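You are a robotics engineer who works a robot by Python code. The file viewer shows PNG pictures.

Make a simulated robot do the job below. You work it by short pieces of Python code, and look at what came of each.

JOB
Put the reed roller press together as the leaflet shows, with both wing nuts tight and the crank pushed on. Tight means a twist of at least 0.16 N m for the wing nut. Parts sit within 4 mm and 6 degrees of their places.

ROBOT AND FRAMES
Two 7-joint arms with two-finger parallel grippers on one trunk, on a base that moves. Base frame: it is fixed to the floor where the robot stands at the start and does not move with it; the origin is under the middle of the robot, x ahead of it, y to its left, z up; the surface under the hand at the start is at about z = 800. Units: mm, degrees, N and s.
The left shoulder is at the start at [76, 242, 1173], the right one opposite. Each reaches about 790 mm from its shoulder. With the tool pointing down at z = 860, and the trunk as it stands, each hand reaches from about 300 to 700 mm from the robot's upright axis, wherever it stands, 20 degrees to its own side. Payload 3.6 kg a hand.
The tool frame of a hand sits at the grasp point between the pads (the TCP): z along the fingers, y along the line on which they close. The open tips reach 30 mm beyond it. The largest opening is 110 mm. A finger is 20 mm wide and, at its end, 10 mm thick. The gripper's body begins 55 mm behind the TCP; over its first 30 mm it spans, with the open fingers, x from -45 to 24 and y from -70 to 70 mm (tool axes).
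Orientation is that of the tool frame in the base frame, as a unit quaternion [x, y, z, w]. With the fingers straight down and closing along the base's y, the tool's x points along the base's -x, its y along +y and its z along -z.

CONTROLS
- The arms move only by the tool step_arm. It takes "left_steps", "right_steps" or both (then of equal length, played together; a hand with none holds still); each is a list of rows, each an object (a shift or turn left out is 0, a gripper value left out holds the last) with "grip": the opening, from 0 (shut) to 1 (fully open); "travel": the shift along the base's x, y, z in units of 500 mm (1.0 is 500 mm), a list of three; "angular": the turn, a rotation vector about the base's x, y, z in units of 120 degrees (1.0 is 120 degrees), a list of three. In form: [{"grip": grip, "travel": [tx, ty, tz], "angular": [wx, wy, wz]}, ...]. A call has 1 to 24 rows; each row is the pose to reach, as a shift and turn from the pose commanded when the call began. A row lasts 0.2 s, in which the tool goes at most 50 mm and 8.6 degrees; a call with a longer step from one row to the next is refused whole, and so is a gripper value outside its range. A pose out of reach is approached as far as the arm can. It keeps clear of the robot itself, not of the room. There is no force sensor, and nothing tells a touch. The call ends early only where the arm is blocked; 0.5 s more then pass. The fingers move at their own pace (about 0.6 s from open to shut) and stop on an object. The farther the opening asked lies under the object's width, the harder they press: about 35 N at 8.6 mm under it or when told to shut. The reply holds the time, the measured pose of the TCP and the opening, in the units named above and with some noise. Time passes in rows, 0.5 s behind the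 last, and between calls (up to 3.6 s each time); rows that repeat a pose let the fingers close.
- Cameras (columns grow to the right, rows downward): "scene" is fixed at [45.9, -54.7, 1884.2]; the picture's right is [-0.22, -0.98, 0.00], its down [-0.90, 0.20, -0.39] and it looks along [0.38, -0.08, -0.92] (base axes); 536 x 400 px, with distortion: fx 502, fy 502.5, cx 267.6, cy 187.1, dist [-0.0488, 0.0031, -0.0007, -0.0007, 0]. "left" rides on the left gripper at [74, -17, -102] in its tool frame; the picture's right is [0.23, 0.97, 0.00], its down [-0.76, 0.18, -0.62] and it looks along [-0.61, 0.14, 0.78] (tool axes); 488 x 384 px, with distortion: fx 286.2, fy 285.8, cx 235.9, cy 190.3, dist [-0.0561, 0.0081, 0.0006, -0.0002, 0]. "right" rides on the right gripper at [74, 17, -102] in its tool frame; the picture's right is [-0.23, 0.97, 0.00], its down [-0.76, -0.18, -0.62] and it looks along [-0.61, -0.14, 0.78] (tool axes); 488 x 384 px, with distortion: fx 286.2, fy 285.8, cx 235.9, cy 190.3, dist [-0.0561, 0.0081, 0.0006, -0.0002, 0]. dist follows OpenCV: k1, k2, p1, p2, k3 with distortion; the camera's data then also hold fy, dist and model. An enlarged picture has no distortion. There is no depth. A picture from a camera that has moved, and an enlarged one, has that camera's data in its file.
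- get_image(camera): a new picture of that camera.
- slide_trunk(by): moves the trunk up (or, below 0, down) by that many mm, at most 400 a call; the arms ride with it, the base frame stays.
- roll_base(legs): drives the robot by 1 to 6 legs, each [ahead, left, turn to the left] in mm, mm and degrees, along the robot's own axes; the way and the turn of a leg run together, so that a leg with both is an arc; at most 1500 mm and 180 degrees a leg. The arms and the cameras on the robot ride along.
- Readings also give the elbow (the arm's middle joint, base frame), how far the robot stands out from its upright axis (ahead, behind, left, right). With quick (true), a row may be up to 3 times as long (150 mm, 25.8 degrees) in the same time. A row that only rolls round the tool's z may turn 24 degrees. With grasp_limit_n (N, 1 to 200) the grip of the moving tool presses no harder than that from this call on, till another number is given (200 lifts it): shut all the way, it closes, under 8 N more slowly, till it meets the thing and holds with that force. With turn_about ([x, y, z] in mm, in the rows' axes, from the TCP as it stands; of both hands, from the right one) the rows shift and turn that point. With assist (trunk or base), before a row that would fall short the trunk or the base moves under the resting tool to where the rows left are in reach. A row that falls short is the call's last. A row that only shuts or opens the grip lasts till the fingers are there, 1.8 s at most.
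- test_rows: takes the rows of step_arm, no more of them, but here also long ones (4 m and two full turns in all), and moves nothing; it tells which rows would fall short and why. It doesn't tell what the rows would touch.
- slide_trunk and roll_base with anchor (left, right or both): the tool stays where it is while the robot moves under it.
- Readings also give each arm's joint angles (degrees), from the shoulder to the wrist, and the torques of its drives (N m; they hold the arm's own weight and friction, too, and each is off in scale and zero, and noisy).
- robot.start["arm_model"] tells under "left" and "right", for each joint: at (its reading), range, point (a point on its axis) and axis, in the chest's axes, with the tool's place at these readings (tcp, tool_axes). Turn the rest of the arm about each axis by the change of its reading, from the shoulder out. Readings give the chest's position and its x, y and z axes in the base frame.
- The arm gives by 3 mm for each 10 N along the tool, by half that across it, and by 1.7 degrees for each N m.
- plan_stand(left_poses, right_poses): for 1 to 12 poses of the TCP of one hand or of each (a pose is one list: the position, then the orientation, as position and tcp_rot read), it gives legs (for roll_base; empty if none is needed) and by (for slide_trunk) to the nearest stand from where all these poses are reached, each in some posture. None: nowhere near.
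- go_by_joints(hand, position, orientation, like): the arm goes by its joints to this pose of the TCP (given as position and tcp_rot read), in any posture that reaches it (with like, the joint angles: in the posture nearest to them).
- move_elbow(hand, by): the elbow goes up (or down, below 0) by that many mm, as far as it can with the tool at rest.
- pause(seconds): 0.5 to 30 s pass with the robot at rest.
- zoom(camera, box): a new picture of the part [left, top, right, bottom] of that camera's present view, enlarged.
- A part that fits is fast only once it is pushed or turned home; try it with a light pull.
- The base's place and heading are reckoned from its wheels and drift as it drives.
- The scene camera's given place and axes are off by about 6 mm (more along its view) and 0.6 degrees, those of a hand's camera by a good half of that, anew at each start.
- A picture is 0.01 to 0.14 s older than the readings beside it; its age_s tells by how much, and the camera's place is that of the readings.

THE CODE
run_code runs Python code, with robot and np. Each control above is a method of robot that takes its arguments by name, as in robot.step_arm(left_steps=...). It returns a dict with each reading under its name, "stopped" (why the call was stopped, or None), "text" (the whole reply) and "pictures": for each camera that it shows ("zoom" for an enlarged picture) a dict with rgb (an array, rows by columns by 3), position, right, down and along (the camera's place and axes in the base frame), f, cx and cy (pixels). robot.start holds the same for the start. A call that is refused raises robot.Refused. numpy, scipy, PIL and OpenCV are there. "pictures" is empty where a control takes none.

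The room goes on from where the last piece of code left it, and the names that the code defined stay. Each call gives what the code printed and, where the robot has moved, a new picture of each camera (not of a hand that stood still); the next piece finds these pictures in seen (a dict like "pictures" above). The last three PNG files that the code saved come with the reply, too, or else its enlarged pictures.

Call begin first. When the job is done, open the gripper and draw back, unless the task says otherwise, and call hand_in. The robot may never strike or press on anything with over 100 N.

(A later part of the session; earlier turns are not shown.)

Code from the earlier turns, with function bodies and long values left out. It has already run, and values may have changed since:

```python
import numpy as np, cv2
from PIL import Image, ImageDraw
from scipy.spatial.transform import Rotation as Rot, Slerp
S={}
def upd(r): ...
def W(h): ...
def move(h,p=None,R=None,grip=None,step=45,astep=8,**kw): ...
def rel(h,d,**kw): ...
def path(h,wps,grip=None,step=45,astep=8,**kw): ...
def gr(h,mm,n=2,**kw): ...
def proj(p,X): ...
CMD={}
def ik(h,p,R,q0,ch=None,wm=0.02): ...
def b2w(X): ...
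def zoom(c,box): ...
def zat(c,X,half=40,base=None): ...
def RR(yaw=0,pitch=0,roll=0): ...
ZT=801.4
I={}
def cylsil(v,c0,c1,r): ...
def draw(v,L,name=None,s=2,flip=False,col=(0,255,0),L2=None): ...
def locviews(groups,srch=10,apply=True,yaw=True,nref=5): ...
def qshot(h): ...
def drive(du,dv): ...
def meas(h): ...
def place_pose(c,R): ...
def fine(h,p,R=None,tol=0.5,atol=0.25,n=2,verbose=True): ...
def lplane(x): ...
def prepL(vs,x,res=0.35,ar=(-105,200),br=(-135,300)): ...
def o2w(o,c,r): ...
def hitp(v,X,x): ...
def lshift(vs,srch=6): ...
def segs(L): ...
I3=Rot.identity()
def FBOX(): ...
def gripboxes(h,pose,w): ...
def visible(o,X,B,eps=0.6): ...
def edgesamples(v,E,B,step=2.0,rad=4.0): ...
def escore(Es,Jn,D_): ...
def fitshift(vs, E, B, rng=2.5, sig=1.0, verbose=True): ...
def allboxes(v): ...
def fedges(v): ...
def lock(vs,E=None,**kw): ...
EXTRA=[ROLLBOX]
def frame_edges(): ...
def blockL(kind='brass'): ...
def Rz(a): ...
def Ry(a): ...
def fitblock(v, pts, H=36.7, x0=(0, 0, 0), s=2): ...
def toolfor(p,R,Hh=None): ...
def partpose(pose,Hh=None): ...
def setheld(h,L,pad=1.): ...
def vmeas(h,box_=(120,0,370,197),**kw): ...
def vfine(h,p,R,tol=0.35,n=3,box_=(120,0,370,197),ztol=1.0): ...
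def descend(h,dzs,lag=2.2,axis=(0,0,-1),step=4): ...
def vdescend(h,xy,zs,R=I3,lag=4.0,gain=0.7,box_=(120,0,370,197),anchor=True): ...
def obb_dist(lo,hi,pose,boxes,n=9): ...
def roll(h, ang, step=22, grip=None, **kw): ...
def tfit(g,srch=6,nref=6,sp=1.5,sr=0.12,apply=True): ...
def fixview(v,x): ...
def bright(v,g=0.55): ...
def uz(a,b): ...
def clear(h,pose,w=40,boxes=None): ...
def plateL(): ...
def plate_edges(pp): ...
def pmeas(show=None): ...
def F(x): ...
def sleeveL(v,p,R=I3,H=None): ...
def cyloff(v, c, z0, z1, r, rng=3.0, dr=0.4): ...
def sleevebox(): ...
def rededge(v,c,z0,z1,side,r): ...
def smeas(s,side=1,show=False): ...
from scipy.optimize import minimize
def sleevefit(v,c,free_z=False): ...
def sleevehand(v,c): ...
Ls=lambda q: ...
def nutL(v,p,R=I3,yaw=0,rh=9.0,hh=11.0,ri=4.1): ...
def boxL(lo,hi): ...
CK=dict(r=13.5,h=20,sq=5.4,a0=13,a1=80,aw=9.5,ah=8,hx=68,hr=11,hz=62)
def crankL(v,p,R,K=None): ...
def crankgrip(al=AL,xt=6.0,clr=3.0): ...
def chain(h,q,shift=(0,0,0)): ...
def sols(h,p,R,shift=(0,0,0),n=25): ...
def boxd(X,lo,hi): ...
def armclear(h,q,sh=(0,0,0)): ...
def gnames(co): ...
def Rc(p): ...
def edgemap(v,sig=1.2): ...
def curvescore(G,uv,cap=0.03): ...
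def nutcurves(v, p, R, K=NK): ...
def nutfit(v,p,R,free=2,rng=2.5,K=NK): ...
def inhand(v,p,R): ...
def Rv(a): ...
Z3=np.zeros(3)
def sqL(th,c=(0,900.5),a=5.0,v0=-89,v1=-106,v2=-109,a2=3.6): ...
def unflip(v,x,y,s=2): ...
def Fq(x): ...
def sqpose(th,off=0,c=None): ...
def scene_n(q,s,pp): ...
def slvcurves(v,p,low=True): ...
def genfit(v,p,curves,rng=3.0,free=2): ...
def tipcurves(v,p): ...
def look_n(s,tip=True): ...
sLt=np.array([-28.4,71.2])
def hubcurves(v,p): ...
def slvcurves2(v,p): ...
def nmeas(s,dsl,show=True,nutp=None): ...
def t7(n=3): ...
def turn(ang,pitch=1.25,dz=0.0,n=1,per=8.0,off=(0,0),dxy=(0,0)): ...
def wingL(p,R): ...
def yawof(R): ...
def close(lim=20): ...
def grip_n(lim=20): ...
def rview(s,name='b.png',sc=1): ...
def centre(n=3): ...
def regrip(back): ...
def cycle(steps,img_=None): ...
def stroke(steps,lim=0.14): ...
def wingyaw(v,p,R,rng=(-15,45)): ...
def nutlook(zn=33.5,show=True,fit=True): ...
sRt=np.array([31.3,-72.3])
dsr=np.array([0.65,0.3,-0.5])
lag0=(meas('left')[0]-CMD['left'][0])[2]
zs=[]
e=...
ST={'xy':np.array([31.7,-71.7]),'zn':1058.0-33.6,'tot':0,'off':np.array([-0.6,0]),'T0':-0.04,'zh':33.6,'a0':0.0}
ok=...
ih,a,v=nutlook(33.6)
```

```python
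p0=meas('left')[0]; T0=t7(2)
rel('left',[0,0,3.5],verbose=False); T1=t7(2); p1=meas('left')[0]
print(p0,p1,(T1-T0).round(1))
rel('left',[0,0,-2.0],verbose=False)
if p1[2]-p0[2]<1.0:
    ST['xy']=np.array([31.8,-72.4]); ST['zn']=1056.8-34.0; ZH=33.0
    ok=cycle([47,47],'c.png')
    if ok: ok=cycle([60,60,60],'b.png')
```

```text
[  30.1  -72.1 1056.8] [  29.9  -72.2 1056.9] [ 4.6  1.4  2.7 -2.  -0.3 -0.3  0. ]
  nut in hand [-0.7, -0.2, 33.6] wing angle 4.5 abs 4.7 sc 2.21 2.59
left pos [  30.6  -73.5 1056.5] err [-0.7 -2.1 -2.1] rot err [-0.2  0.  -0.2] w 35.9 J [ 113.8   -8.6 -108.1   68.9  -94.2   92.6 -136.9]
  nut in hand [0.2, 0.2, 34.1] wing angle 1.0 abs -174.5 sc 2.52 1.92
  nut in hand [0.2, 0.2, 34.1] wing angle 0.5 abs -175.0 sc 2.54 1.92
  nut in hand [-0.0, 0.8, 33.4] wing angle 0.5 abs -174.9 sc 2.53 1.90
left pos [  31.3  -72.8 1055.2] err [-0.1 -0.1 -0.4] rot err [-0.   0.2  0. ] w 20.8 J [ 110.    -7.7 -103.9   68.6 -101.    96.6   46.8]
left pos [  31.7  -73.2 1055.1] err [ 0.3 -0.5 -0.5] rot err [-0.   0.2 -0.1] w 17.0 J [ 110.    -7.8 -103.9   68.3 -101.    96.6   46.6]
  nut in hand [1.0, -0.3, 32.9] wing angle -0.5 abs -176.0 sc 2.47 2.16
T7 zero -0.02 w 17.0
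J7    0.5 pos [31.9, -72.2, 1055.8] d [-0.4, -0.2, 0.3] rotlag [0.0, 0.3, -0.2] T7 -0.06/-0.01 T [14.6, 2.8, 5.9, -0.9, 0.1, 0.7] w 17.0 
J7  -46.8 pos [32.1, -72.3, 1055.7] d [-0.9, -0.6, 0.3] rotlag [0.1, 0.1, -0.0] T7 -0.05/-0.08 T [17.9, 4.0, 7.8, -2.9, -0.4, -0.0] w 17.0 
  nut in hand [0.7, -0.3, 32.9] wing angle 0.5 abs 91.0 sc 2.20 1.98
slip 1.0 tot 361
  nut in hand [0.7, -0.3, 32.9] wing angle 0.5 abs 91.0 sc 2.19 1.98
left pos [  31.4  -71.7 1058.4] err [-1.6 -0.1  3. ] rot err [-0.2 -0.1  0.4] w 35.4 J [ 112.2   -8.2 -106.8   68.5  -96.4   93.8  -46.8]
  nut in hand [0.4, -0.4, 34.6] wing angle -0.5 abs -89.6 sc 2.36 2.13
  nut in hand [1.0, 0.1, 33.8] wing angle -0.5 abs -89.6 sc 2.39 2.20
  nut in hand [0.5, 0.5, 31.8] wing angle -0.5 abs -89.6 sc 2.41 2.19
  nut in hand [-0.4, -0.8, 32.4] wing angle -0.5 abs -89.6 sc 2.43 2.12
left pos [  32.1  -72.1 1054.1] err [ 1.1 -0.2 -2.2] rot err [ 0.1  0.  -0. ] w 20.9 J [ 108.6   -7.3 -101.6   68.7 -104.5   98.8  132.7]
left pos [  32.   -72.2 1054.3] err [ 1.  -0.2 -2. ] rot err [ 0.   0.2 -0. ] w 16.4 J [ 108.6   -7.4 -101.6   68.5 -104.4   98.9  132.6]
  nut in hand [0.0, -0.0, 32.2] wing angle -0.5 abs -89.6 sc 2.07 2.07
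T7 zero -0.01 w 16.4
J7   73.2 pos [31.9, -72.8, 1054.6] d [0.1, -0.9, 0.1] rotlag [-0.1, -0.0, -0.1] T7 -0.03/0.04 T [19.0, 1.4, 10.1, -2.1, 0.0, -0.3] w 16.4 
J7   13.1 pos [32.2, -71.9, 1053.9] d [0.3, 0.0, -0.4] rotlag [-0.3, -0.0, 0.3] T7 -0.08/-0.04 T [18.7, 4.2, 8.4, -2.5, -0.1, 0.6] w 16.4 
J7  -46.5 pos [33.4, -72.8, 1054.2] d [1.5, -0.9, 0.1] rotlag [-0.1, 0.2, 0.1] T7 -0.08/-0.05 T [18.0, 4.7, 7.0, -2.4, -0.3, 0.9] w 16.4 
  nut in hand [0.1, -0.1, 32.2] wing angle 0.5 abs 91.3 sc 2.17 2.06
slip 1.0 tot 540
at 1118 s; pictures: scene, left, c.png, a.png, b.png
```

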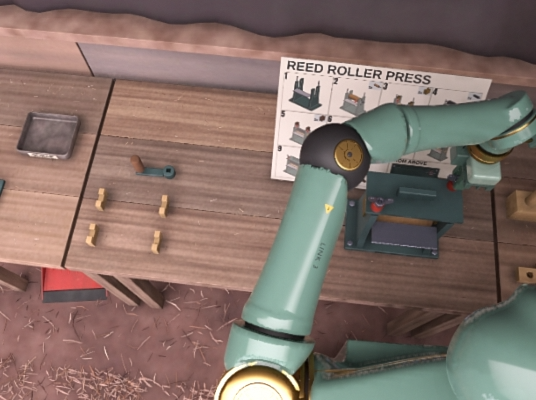

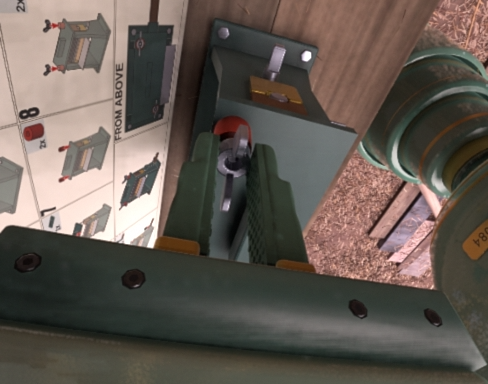

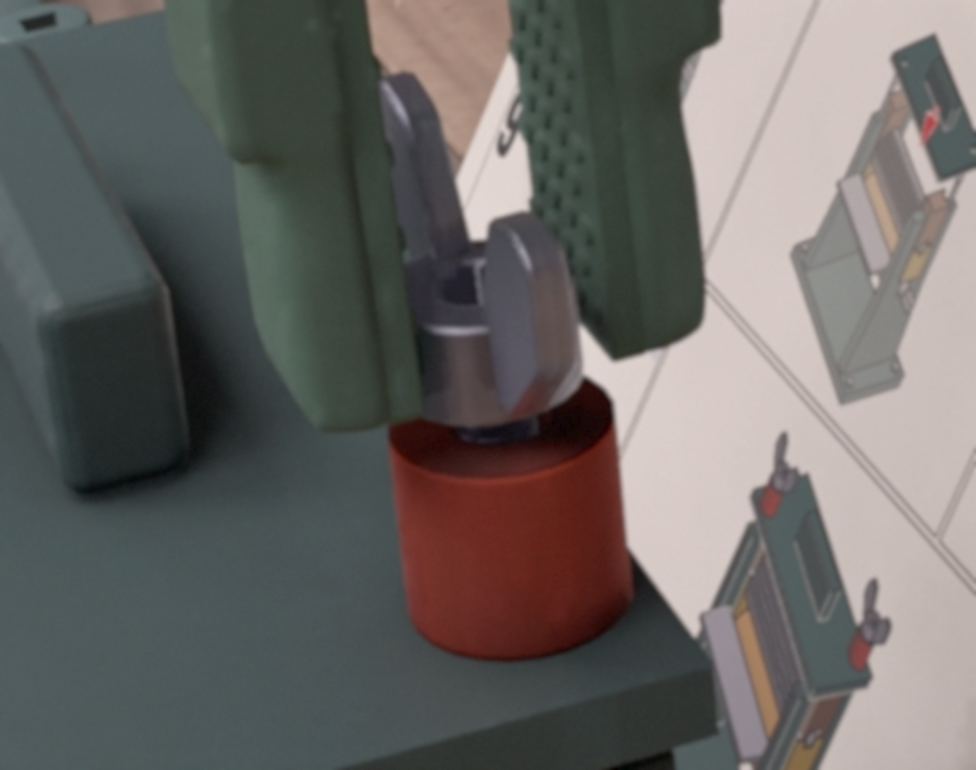

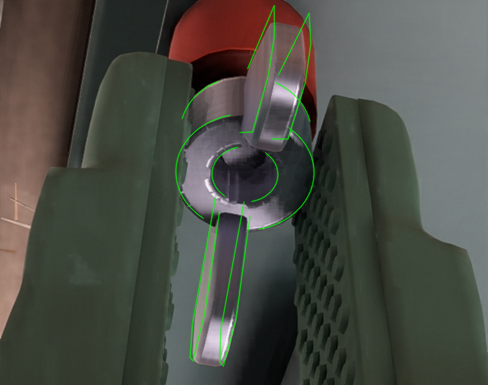

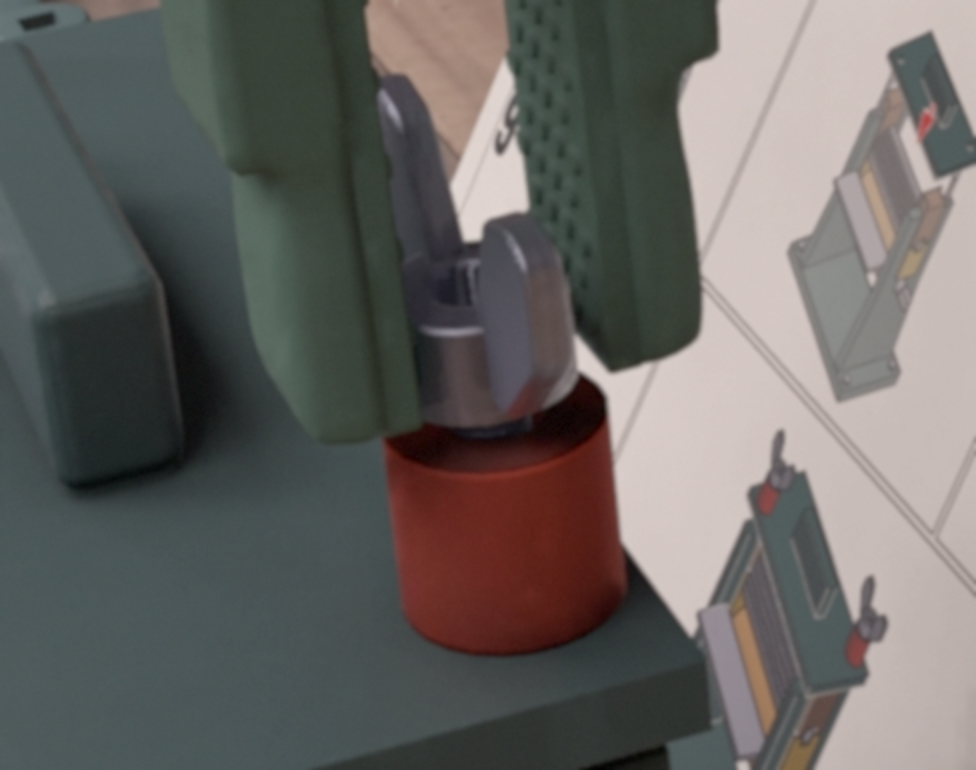

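```python
import io,contextlib
def grip_n(lim=200):
    ih,a=centre(); Tf=t7(1); close(lim); upd(robot.pause(seconds=0.5)); pm,Rm=meas('left'); CMD['left']=(pm,Rm); ih2,a,v=nutlook(pm[2]-ST['zn']); ST['off']=ih2[:2].copy(); ST['off'][1]=0; ST['a0']=a; ST['zh']=ih2[2]
    T=t7(2); ST['T0']=T[6]; ST['Tf']=Tf; print('T7 zero',ST['T0'].round(2),'w',W('left'))
def stroke(steps,lim=0.14,T1=16.0):
    for ang in steps:
        dz=float(np.clip(-(S['left_joint torques'][0]-T1+0.3)*0.35,-1.0,0.7))
        a,b=turn(ang,off=ST['off'],dz=dz); ST['zn']-=1.25*ang/360; ST['tot']+=ang
        if a-ST['T0']<-lim: print('torque'); return False
    return True
def quiet(f,*a,**k):
    buf=io.StringIO()
    try:
        with contextlib.redirect_stdout(buf): r=f(*a,**k)
    except BaseException:
        print(buf.getvalue()); raise
    print('\n'.join(l for l in buf.getvalue().split('\n') if l.startswith(('J7','slip','torque','T7')))); return r
for k in range(4):
    ok=quiet(cycle,[60,60,60],'b.png' if k==3 else 'c.png')
    if not ok: break
```

```text
T7 zero 0.0 w 16.8
J7   74.3 pos [32.2, -72.0, 1054.3] d [1.2, -0.4, -0.1] rotlag [-0.2, 0.2, -0.2] T7 -0.14/-0.06 T [15.4, 1.0, 7.7, -0.5, 0.6, 0.7] w 16.8 
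J7   14.3 pos [31.8, -72.3, 1054.6] d [0.7, -1.0, 0.2] rotlag [-0.2, 0.4, 0.3] T7 -0.04/-0.07 T [15.5, 2.7, 7.0, -0.8, 0.5, 0.9] w 16.8 
J7  -45.8 pos [31.8, -72.7, 1054.4] d [0.5, -1.5, 0.2] rotlag [0.1, 0.2, 0.2] T7 -0.05/-0.04 T [14.8, 2.5, 5.9, -1.3, 0.2, 0.8] w 16.8 
slip 1.0 tot 719
T7 zero -0.0 w 16.9
J7   74.6 pos [32.2, -71.8, 1054.5] d [0.2, -0.4, 0.2] rotlag [-0.3, 0.3, 0.3] T7 -0.10/-0.09 T [15.0, 1.8, 6.4, -0.8, 0.5, 1.1] w 16.9 
J7   14.1 pos [32.4, -72.6, 1054.2] d [0.4, -0.6, -0.1] rotlag [-0.1, 0.3, 0.3] T7 -0.05/-0.01 T [15.0, 3.2, 6.1, -2.0, -0.2, 0.1] w 16.9 
J7  -45.6 pos [31.9, -74.0, 1053.4] d [0.4, -1.7, -1.0] rotlag [0.0, 0.2, 0.3] T7 -0.05/-0.08 T [16.4, 3.0, 7.2, -1.5, 0.1, 0.4] w 16.9 
slip 1.0 tot 898
T7 zero -0.08 w 16.9
J7   75.1 pos [32.5, -71.8, 1054.8] d [0.9, 0.2, 1.0] rotlag [0.1, -0.2, -0.2] T7 -0.01/0.00 T [16.1, 1.1, 8.2, -1.8, 0.2, -0.0] w 16.9 
J7   15.1 pos [32.3, -73.1, 1053.7] d [0.7, -1.0, 0.2] rotlag [0.1, -0.3, -0.3] T7 0.01/0.03 T [17.8, 2.3, 8.4, -2.3, 0.2, -0.2] w 16.9 
J7  -44.7 pos [32.3, -73.4, 1053.6] d [0.8, -1.2, 1.1] rotlag [0.1, -0.3, -0.2] T7 -0.07/0.02 T [16.2, 1.8, 8.1, -2.4, 0.2, -0.2] w 16.9 
slip 0.5 tot 1077
T7 zero -0.04 w 16.8
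J7   76.1 pos [32.7, -71.8, 1052.6] d [0.6, 0.1, -0.5] rotlag [0.1, 0.0, 0.1] T7 -0.09/0.00 T [15.9, 2.1, 6.7, -2.4, -0.2, -0.3] w 16.8 
J7   17.0 pos [32.9, -73.3, 1052.4] d [0.8, -0.8, -0.5] rotlag [0.1, 0.3, -0.0] T7 -0.08/-0.10 T [13.7, 1.7, 6.7, -1.1, 0.3, -0.1] w 16.8 
J7  -43.1 pos [32.0, -73.4, 1052.0] d [0.4, -0.6, -1.3] rotlag [0.2, 0.2, 0.3] T7 -0.10/0.04 T [16.5, 4.2, 6.5, -2.8, -0.4, -0.0] w 16.8 
slip 1.5 tot 1256
at 1210 s; pictures: scene, c.png, a.png, b.png
```

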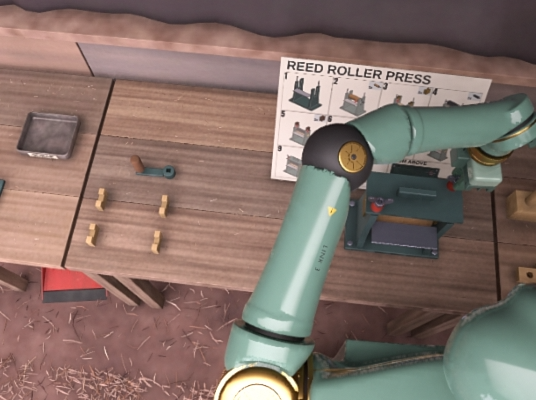

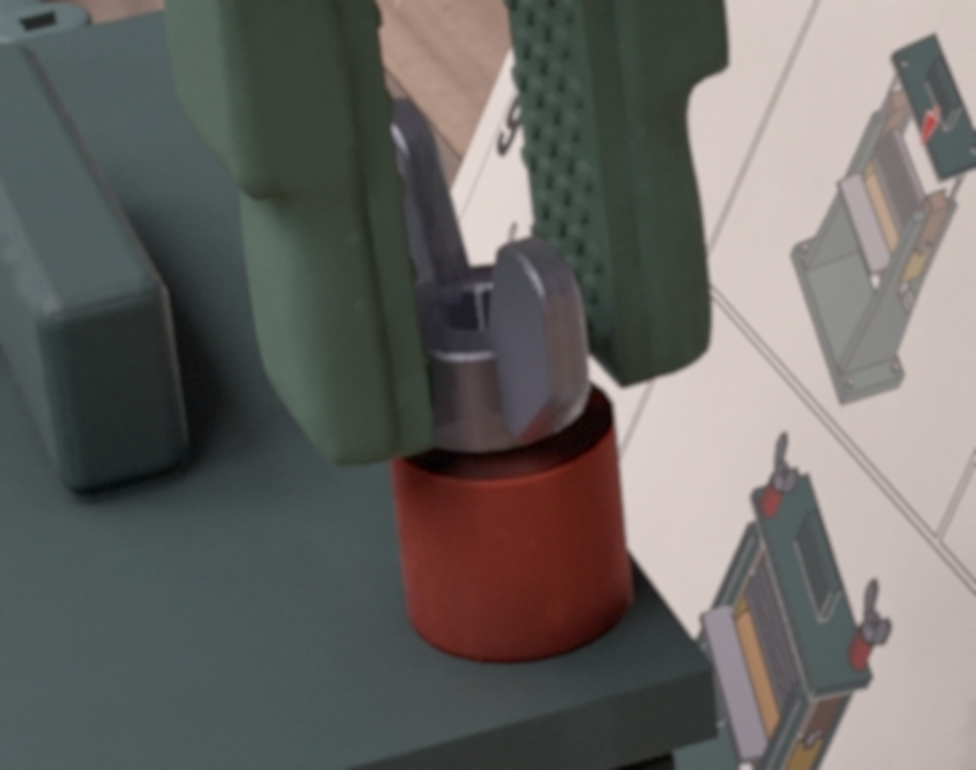

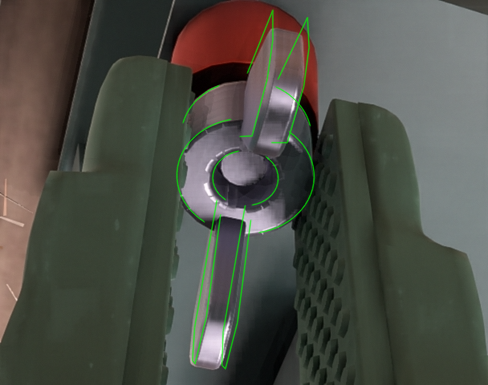

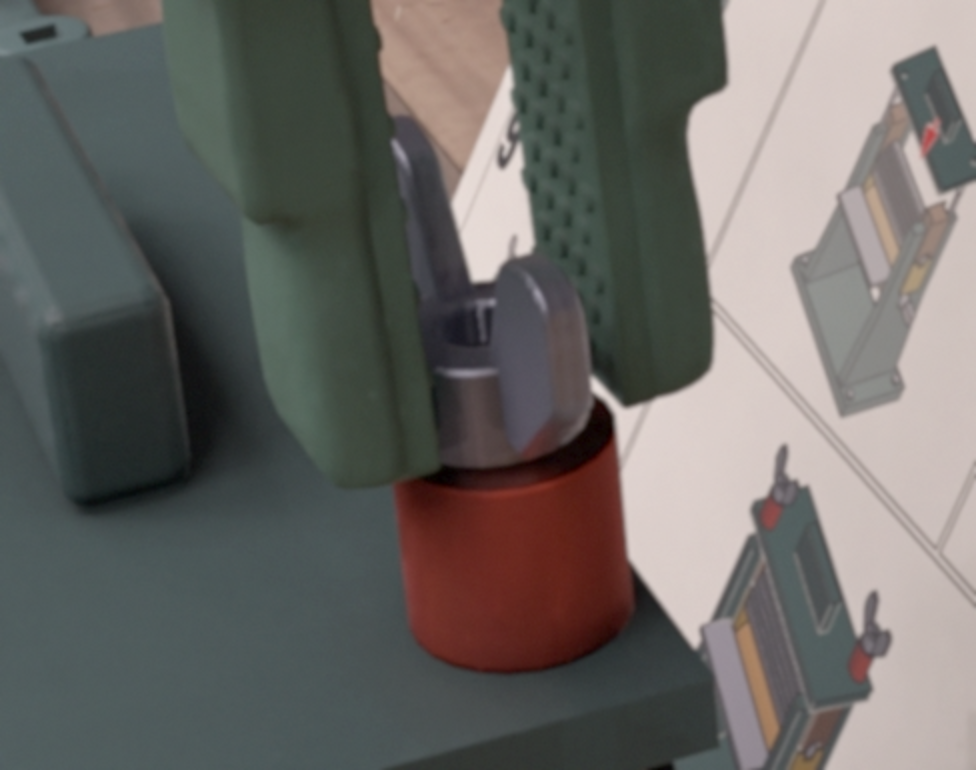

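```python
def stroke(steps,lim=0.14,T1=16.0):
    for ang in steps:
        dz=float(np.clip(-(S['left_joint torques'][0]-T1+0.3)*0.3,-0.8,0.6))
        a,b=turn(ang,off=ST['off'],dz=dz); ST['zn']-=1.25*ang/360; ST['tot']+=ang
        ih,w_,v=nutlook(ST['zh'],show=False,fit=False)
        if a-ST['T0']<-lim or w_-ST['a0']>7: print('torque or slip',a,w_); return False
    return True
for k,stp in enumerate([[30]*6,[20]*9,[15]*12,[15]*12]):
    ok=quiet(cycle,stp,'b.png')
    if not ok: break
```

```text
T7 zero -0.04 w 16.7
J7  107.1 pos [31.1, -72.6, 1051.4] d [0.9, 0.1, -0.4] rotlag [0.2, -0.0, -0.4] T7 -0.04/0.03 T [16.7, 3.1, 7.7, -2.8, -0.2, -0.5] w 16.7 
J7   77.3 pos [31.0, -72.1, 1051.5] d [1.1, 0.3, 0.1] rotlag [0.1, 0.0, -0.2] T7 0.02/0.00 T [16.4, 2.3, 9.2, -1.8, 0.6, 0.2] w 16.7 
J7   47.4 pos [30.6, -72.8, 1051.4] d [0.8, -0.7, 0.3] rotlag [0.1, -0.0, -0.4] T7 -0.12/0.01 T [15.8, 1.7, 7.8, -2.1, 0.2, -0.1] w 16.7 
J7   17.6 pos [31.5, -72.2, 1051.6] d [1.6, -0.5, 0.6] rotlag [-0.0, 0.1, -0.2] T7 -0.12/-0.06 T [16.1, 2.8, 7.4, -1.9, 0.2, 0.4] w 16.7 
J7  -12.1 pos [31.3, -72.5, 1051.5] d [1.2, -1.1, 0.7] rotlag [0.1, 0.2, -0.4] T7 -0.07/0.00 T [15.1, 2.9, 6.5, -1.6, 0.2, 0.7] w 16.7 
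J7  -43.1 pos [30.9, -71.5, 1051.7] d [0.4, -0.2, 0.9] rotlag [-0.1, -0.0, -0.1] T7 0.01/0.13 T [16.8, 2.9, 7.7, -3.0, -0.2, -0.4] w 15.8 
torque or slip 0.13 18.5
slip 18.5 tot 1435
at 1235 s; pictures: scene, a.png, b.png
```

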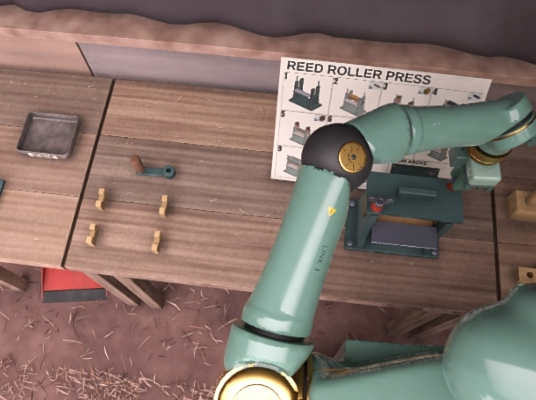

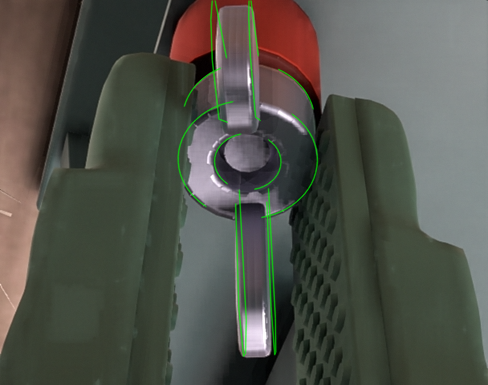

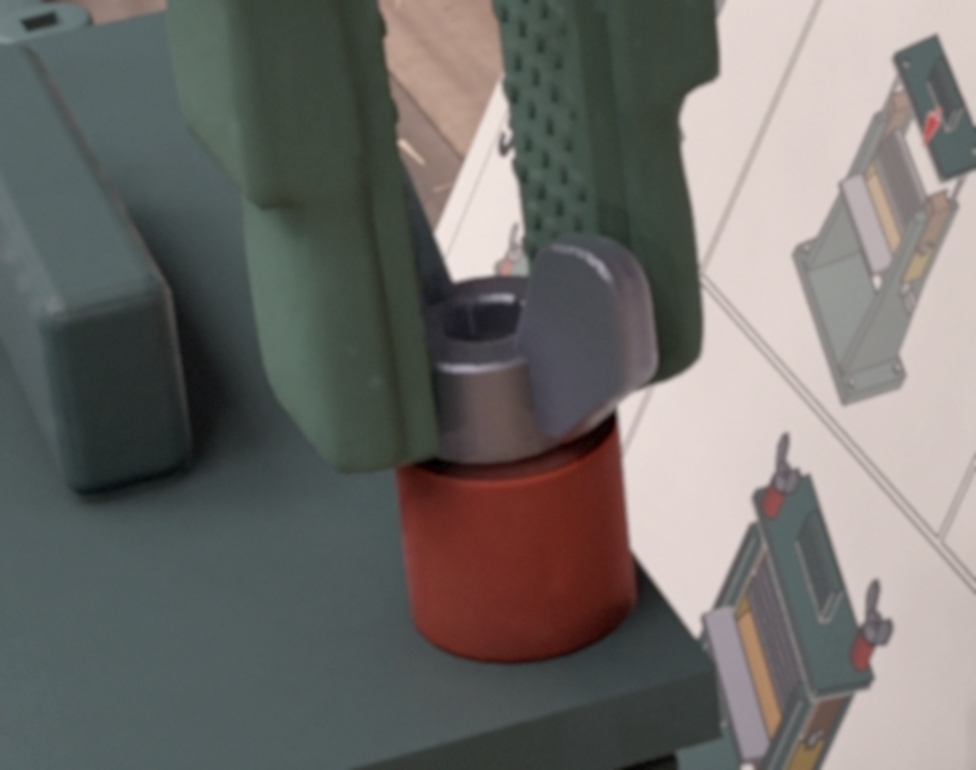

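```python
ST['off']=np.array([1.5,0])
for i in range(8):
    T,lag=turn(5,pitch=1.25,n=3,per=2.5,off=ST['off']); ih,a,v=nutlook(ST['zh'],fit=False); ST['tot']+=5
    if T<-0.30: break
rview(sRt,'b.png',2);
```

```text
J7  -47.4 pos [31.1, -71.9, 1051.9] d [0.5, -0.6, 1.0] rotlag [0.1, -0.0, -0.3] T7 -0.16/-0.07 T [14.7, 2.6, 6.6, -1.8, 0.2, 0.4] w 16.0 
  nut in hand [1.5, -0.0, 32.3] wing angle 22.5 abs 111.7 sc 0.00 2.28
J7  -52.1 pos [31.4, -71.5, 1051.6] d [0.6, -0.2, 0.8] rotlag [0.1, 0.0, -0.7] T7 -0.17/-0.16 T [14.7, 1.4, 7.4, -1.5, 0.3, -0.1] w 15.7 
  nut in hand [1.5, 0.0, 32.3] wing angle 24.0 abs 108.6 sc 0.00 2.10
J7  -57.0 pos [31.5, -71.2, 1051.5] d [0.7, 0.1, 0.7] rotlag [0.2, -0.0, -0.8] T7 -0.23/-0.21 T [14.8, 1.4, 7.5, -1.3, 0.3, -0.2] w 15.6 
  nut in hand [1.5, -0.0, 32.3] wing angle 25.5 abs 105.1 sc 0.00 2.11
J7  -62.1 pos [31.2, -71.7, 1051.6] d [0.2, -0.4, 0.9] rotlag [0.1, -0.0, -0.6] T7 -0.25/-0.27 T [15.7, 2.0, 7.3, -1.7, 0.2, 0.3] w 15.6 
  nut in hand [1.5, 0.0, 32.3] wing angle 26.5 abs 101.0 sc 0.00 2.16
J7  -67.3 pos [31.2, -71.4, 1051.9] d [0.1, -0.0, 1.1] rotlag [-0.0, 0.1, -0.7] T7 -0.29/-0.27 T [17.4, 4.3, 7.5, -3.4, -0.5, -0.2] w 15.7 
  nut in hand [1.5, 0.0, 32.3] wing angle 27.0 abs 96.6 sc 0.00 2.19
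J7  -72.2 pos [32.5, -70.7, 1051.4] d [1.3, 0.7, 0.7] rotlag [0.2, 0.2, -0.7] T7 -0.38/-0.34 T [17.9, 4.1, 8.0, -3.3, -0.6, -0.3] w 16.1 
  nut in hand [1.5, 0.0, 32.3] wing angle 28.5 abs 93.0 sc 0.00 2.06
at 1248 s; pictures: scene, left, a.png, b.png
```

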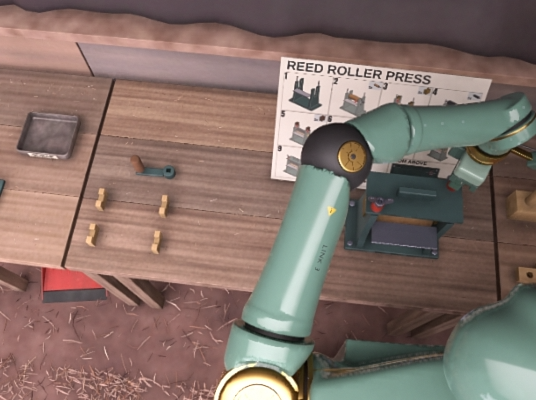

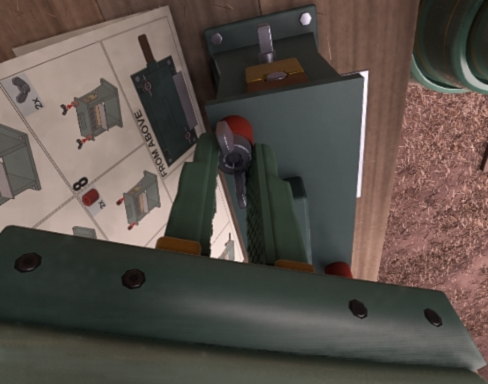

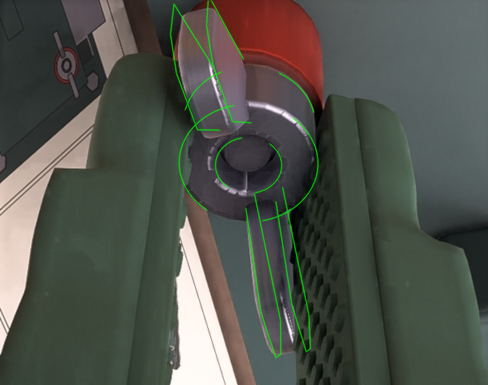

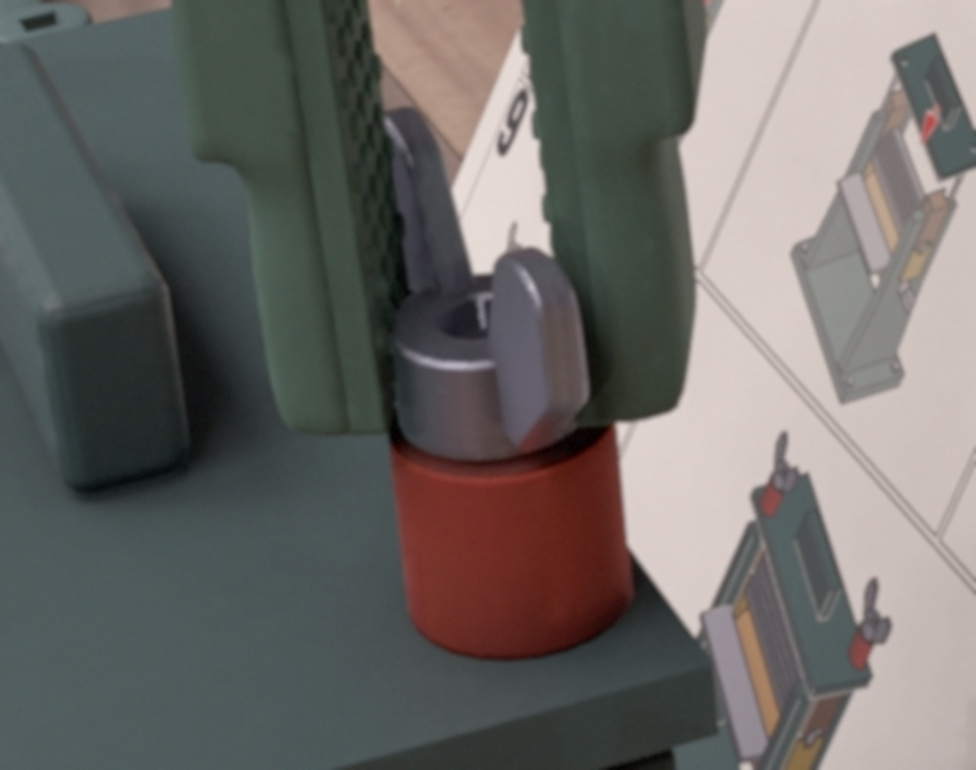

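```python
for i in range(4):
    T,lag=turn(2.5,pitch=0,dz=-0.2,n=3,per=2.5,off=ST['off']); ih,a,v=nutlook(ST['zh'],fit=False)
    if T<-0.45: break
gr('left',42,n=3); print(t7(3).round(2)); pm,Rm=meas('left'); CMD['left']=(pm,Rm)
rel('left',[0,0,45],step=10); upd(robot.pause(seconds=0.5))
z=rview(sRt,'b.png',2); I['nutR_done']=z
v=zat('left',[sRt[0],sRt[1],1025],55); Image.fromarray(v['rgb']).save('a.png')
z=zat('right',[sLt[0],sLt[1],1020],62); Image.fromarray(bright(z,0.7)['rgb'][::-1,::-1]).save('c.png')
```

```text
J7  -74.7 pos [32.1, -71.3, 1051.4] d [0.8, 0.2, 0.9] rotlag [0.1, 0.3, -0.8] T7 -0.38/-0.32 T [17.1, 3.8, 7.4, -2.9, -0.6, -0.8] w 16.4 
  nut in hand [1.5, 0.0, 32.3] wing angle 31.0 abs 93.2 sc 0.00 2.29
J7  -76.7 pos [32.0, -71.1, 1052.2] d [0.7, 0.4, 1.9] rotlag [0.2, 0.4, -1.1] T7 -0.43/-0.47 T [17.0, 3.9, 7.1, -3.1, -0.6, -0.3] w 16.6 
  nut in hand [1.5, 0.0, 32.3] wing angle 34.0 abs 94.0 sc 0.00 2.30
left pos [  32.7  -71.  1051.1] err [1.4 0.5 0.8] rot err [-0.4  0.1  0.1] w 42.4 J [ 115.4   -8.6 -110.3   69.3  -90.7   90.2  -78. ]
[15.6  2.6  7.4 -2.2 -0.  -0.1 -0.1]
left pos [  32.4  -72.3 1095.7] err [-0.7 -1.2 -1.3] rot err [-0. -0. -0.] w 42.4 J [ 119.9   -8.6 -108.6   67.4  -88.8   95.2  -81.8]
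at 1257 s; pictures: scene, left, b.png, a.png, c.png
```

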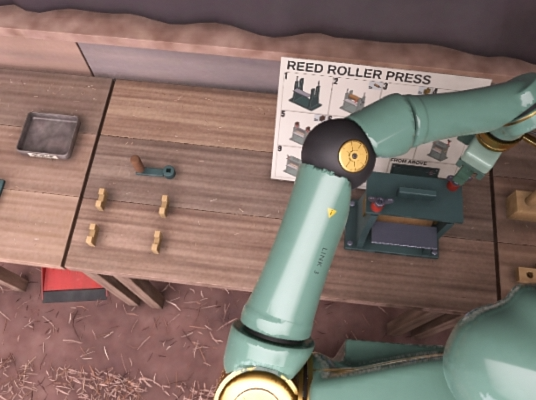

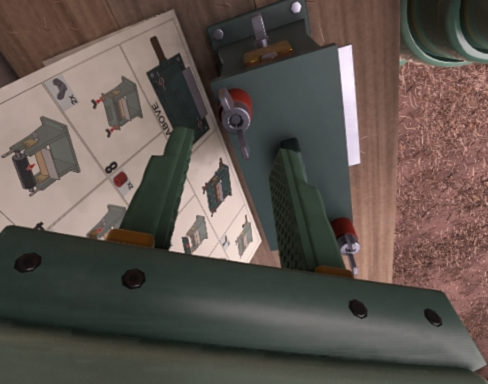

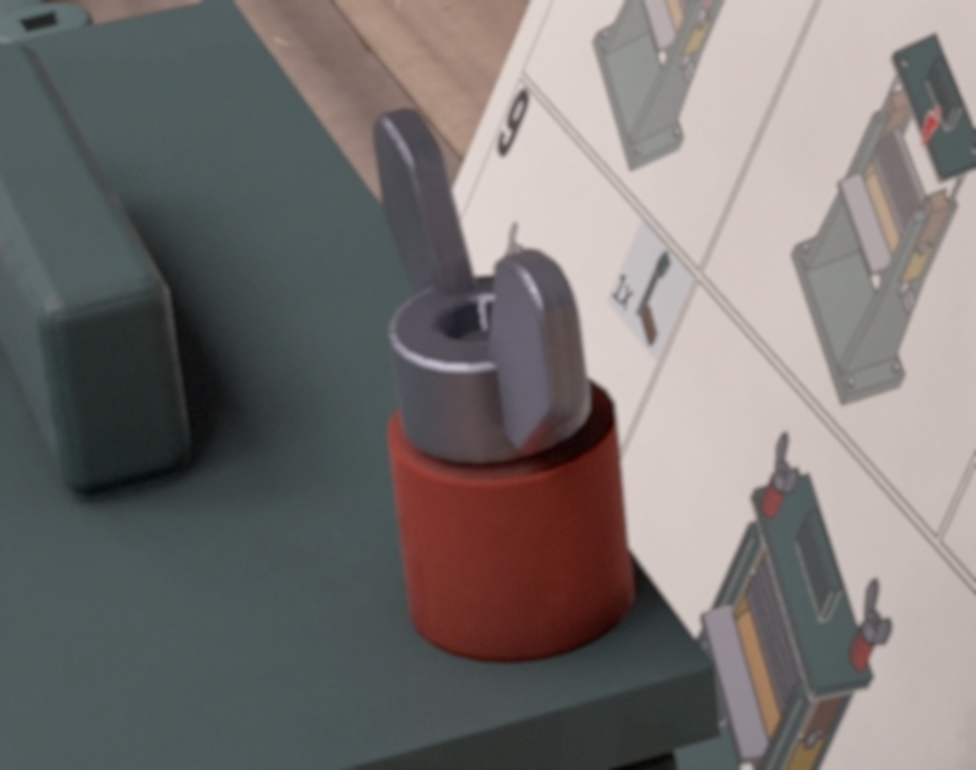

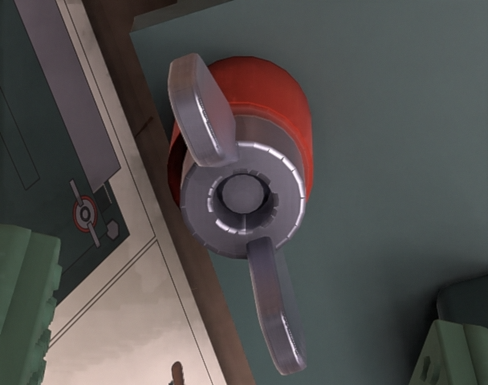

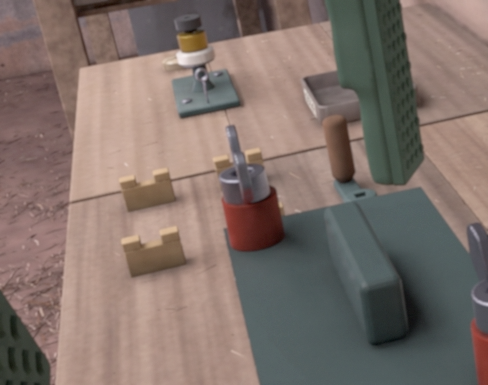

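```python
move('right',(-70,-245,1165),RR(85,20))
path('left',[((20,-30,1130),RR(90)),((-40,130,1135),RR(140)),((-70,200,1135),RR(180))],grip=60/110)
print(S['stands out'])
drive(0,295)
ga,gb=qshot('left'),qshot('right'); locviews([ga,gb],srch=12)
print('base',b2w(np.r_[S['robot x, y, heading'][:2],0]), meas('left')[0], meas('right')[0])
z=zoom('right',[150,140,400,270]); Image.fromarray(cv2.resize(bright(z,0.8)['rgb'][::-1,::-1],None,fx=2,fy=2)).save('a.png')
```

```text
right pos [ -68.9 -245.9 1166.8] err [ 1.1 -0.9  1.8] rot err [-0.  -0.2 -0.2] w 110.0 J [ 104.4   72.9  -70.7  124.4 -100.4  112.8  116.6]
left pos [ -70.2  199.2 1134. ] err [-0.2 -0.8 -1. ] rot err [-0.   0.2  0.3] w 59.4 J [ 136.    44.8 -112.7  123.   -93.6   97.5   39.6]
[479.0, 315.0, 514.0, 601.0]
base [-441.3  305.     0. ] -16.9
matches 78 median shift [0.98, -6.62, 0.0]
matches 83 median shift [1.77, -5.6, 0.0]
fix [0.94, -5.25, -0.21] at [-11.6 439.5 801.4] inl 46 / 161 med 1.41
base [-440.9  301.4    0. ] [ -73.8  501.3 1133. ] [ -65.6   55.4 1166. ]
at 1266 s; pictures: scene, right, left, a.png
```

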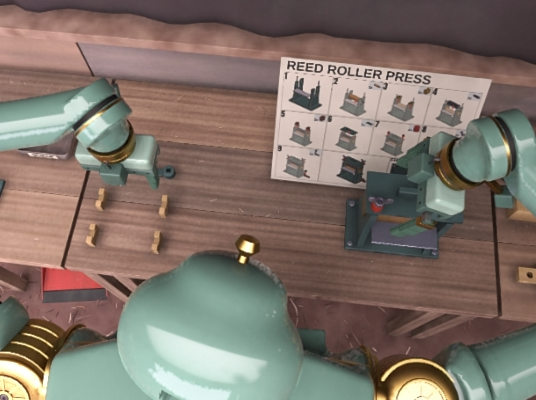

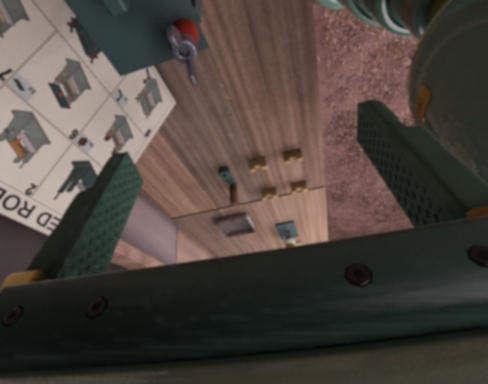

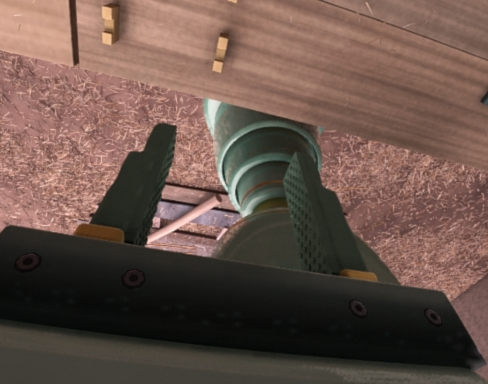

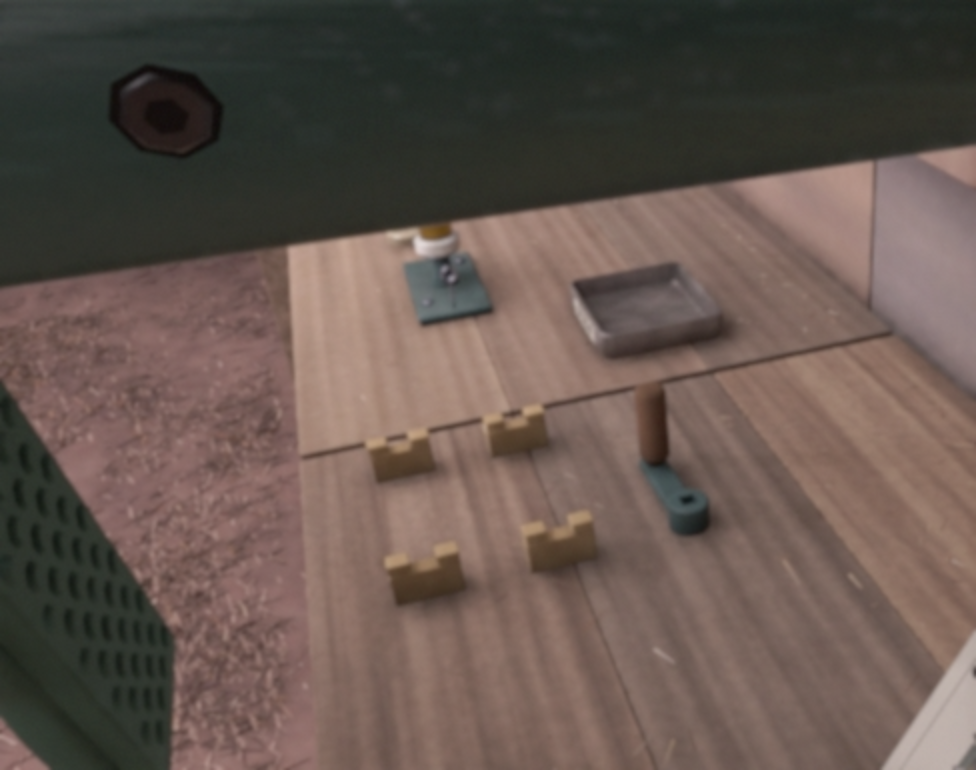

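```python
move('left',(-40,560,1135),RR(180),verbose=False)
drive(0,280)
ga,gb=qshot('left'),qshot('right'); locviews([gb],srch=14)
print('base',b2w(np.r_[S['robot x, y, heading'][:2],0]), meas('left')[0], meas('right')[0])
cp=np.array([78.7,524,ZT]); cyaw=92.0
z=zat('right',cp+[0,25,20],90); draw(bright(z,0.8),crankL(z,cp,Rz(cyaw)),'a.png',flip=True)
```

```text
base [-439.4  583.6    0. ] -17.2
matches 58 median shift [-2.23, -4.98, 0.0]
fix [-2.01, -4.82, -0.4] at [ 76.1 538.4 801.4] inl 41 / 58 med 0.46
base [-441.1  582.5   -0. ] [ -36.3  836.2 1134.5] [ -67.7  334.1 1166. ]
at 1271 s; pictures: scene, right, left, a.png
```

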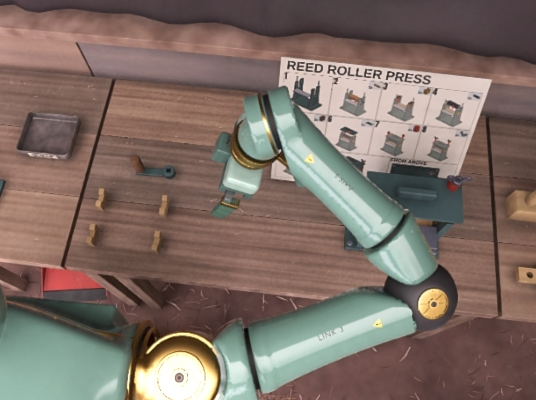

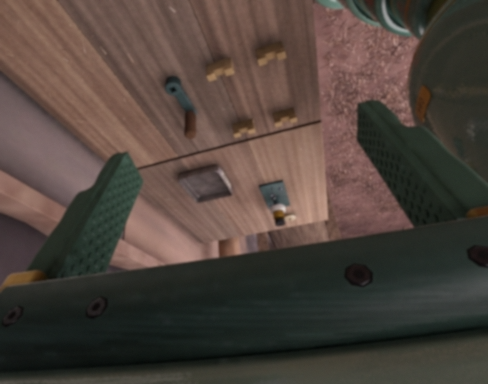

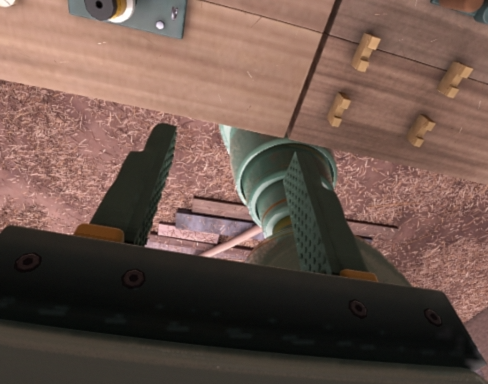

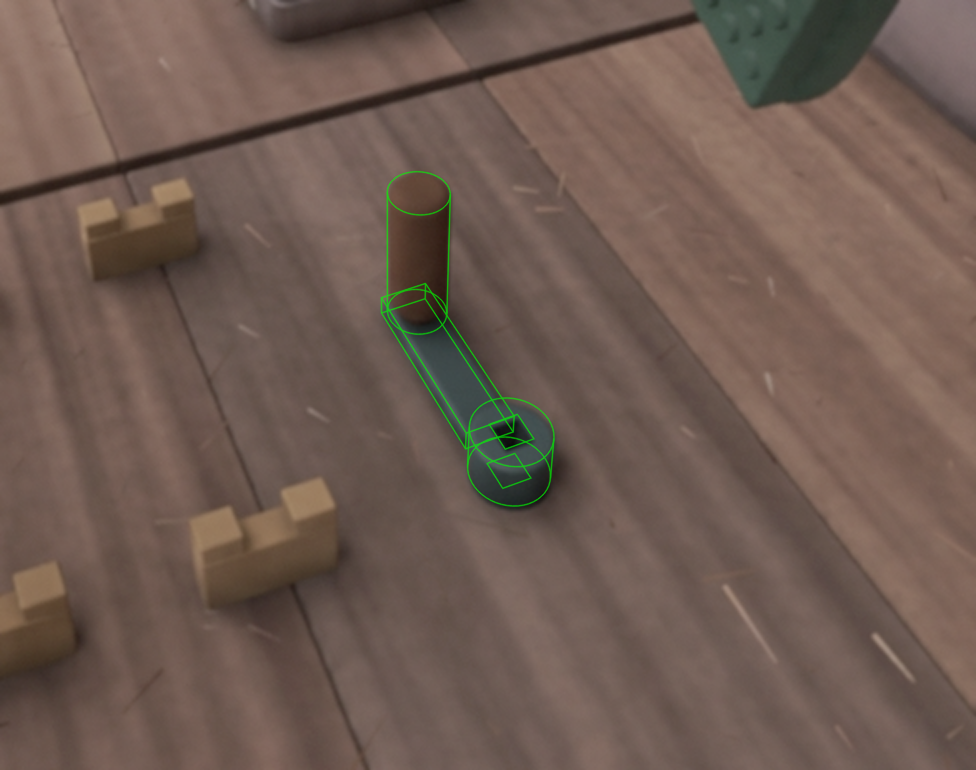

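```python
EXTRA[:]=[(Z3,I3,np.array([-120,505,800.]),np.array([15,527,838.])),(Z3,I3,np.array([-120,650,800.]),np.array([15,675,838.]))]+[b for b in EXTRA if False]
HC=crankgrip(54,xt=6.0,clr=3.5)
pk,Rk=toolfor(cp,Rz(cyaw),HC); zk=Rk.apply([0,0,1.]); print(pk,zk,clear('right',(pk,Rk),50))
path('right',[((-20,380,1150),RR(150,5)),((30,430,1120),RR(230,-15)),((70,470,1060),RR(272,-40)),(pk+[0,-10,160],Rk)],grip=50/110)
q=np.array(S['right_joint angles']); print(chain('right',q)[0][[3,5]],armclear('right',q))
q2_,e_=ik('right',pk,Rk,q); print(q2_,e_,chain('right',q2_)[0][[3,5]],armclear('right',q2_))
```

```text
[ 79.3 505.7 830.6] [-0.   0.8 -0.6] {'rail': 52.0, 'motor': 61.5, 'body': 77.1, 'cam': 116.7, 'fing': 88.6, 'fing2': 24.6, 'wrist': 17.2}
right pos [ 78.1 494.8 991.8] err [-1.2 -0.9  1.2] rot err [-0.1 -0.  -0.1] w 49.9 J [ 73.5  44.6 -75.   90.1 -78.2  64.  -79.6]
[[-138.1  154.7 1123.3]
 [  83.   340.6 1105.3]] (np.float64(66.0), np.float64(249.0))
[ 55.8  32.3 -70.5  68.4 -80.5  61.7 -99.8] 0.0008069320861119377 [[-149.   209.9 1037. ]
 [  84.7  352.1  942.2]] (np.float64(83.0), np.float64(86.0))
at 1278 s; pictures: scene, right
```

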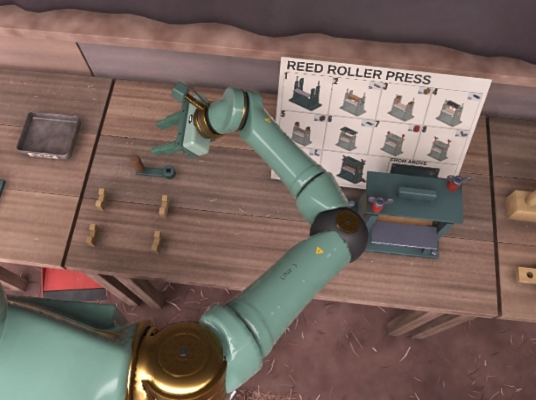

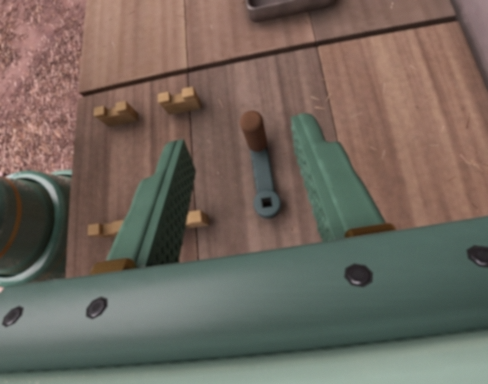

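```python
def crankcurves(v,p,R,K=CK,hubside=True):
    T=lambda X:p+R.apply(np.array(X,float)); seg=lambda a,b,n=12:T(np.linspace(a,b,n)); s=K['sq']; h=K['h']
    out=[seg((s,-s*.8,h),(s,s*.8,h)),seg((-s,-s*.8,h),(-s,s*.8,h)),seg((-s*.8,s,h),(s*.8,s,h)),seg((-s*.8,-s,h),(s*.8,-s,h))]
    cam=R.inv().apply(v['position']-p); az=np.degrees(np.arctan2(cam[1],cam[0]))
    a=np.radians(np.linspace(az+120,az+240,24)); out.append(T(np.c_[(K['r']-0.2)*np.cos(a),(K['r']-0.2)*np.sin(a),np.full(24,h-0.4)]))
    for t in (-1,1): out.append(seg((18,t*8.8,6.5),(50,t*8.8,6.5),20))
    for c in cylsil(v,T([K['hx'],0,22]),T([K['hx'],0,55]),K['hr']): out.append(np.linspace(c[0],c[-1],14))
    return out
def crankfit(v,p,R,dof=(0,1,5),rng=3.0):
    def pose_(x):
        y=np.zeros(6); y[list(dof)]=x; return p+R.apply(y[:3]),R*Rot.from_rotvec(np.radians(y[3:]))
    def sc(x,G): return np.concatenate([curvescore(G,np.array(proj(v,c))) for c in crankcurves(v,*pose_(x))]).mean()
    n=len(dof); G=edgemap(v,2.0); gs=np.arange(-rng,rng+.01,0.5); x=np.array(max(((a,b)+(0,)*(n-2) for a in gs for b in gs),key=lambda x:sc(x,G)),float)
    for sg in (2.0,1.0):
        G=edgemap(v,sg); r=minimize(lambda x:-sc(x,G),x,method='Nelder-Mead',options=dict(initial_simplex=x+np.vstack([np.zeros(n),np.eye(n)*0.4*sg]),xatol=0.01,fatol=1e-4)); x=r.x
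    return (*pose_(x),-r.fun,x)
move('right',pk+[0,-6,70],Rk,step=20,verbose=False); move('right',pk+[0,-3,35],Rk,step=12); upd(robot.pause(seconds=0.7))
q=np.array(S['right_joint angles']); print(chain('right',q)[0][[3,5]],armclear('right',q))
z=zat('right',cp+[0,30,20],95); cp1,Rc1,sc_,x=crankfit(z,cp,Rz(cyaw),rng=4); print(cp1,x,sc_); I['ck3']=z
draw(bright(z,0.8),crankcurves(z,cp1,Rc1),'a.png')
```

```text
right pos [ 79.5 502.9 867.8] err [0.1 0.1 2.2] rot err [-0.1 -0.  -0.1] w 49.9 J [ 61.5  36.8 -75.7  75.7 -76.5  59.  -94.2]
[[-142.8  189.4 1063.8]
 [  83.6  349.3  980.5]] (np.float64(65.0), np.float64(124.0))
[ 80.1 523.  801.4] [-1.1 -1.4 -0.5] 2.429803437339324
at 1281 s; pictures: scene, right, a.png
```

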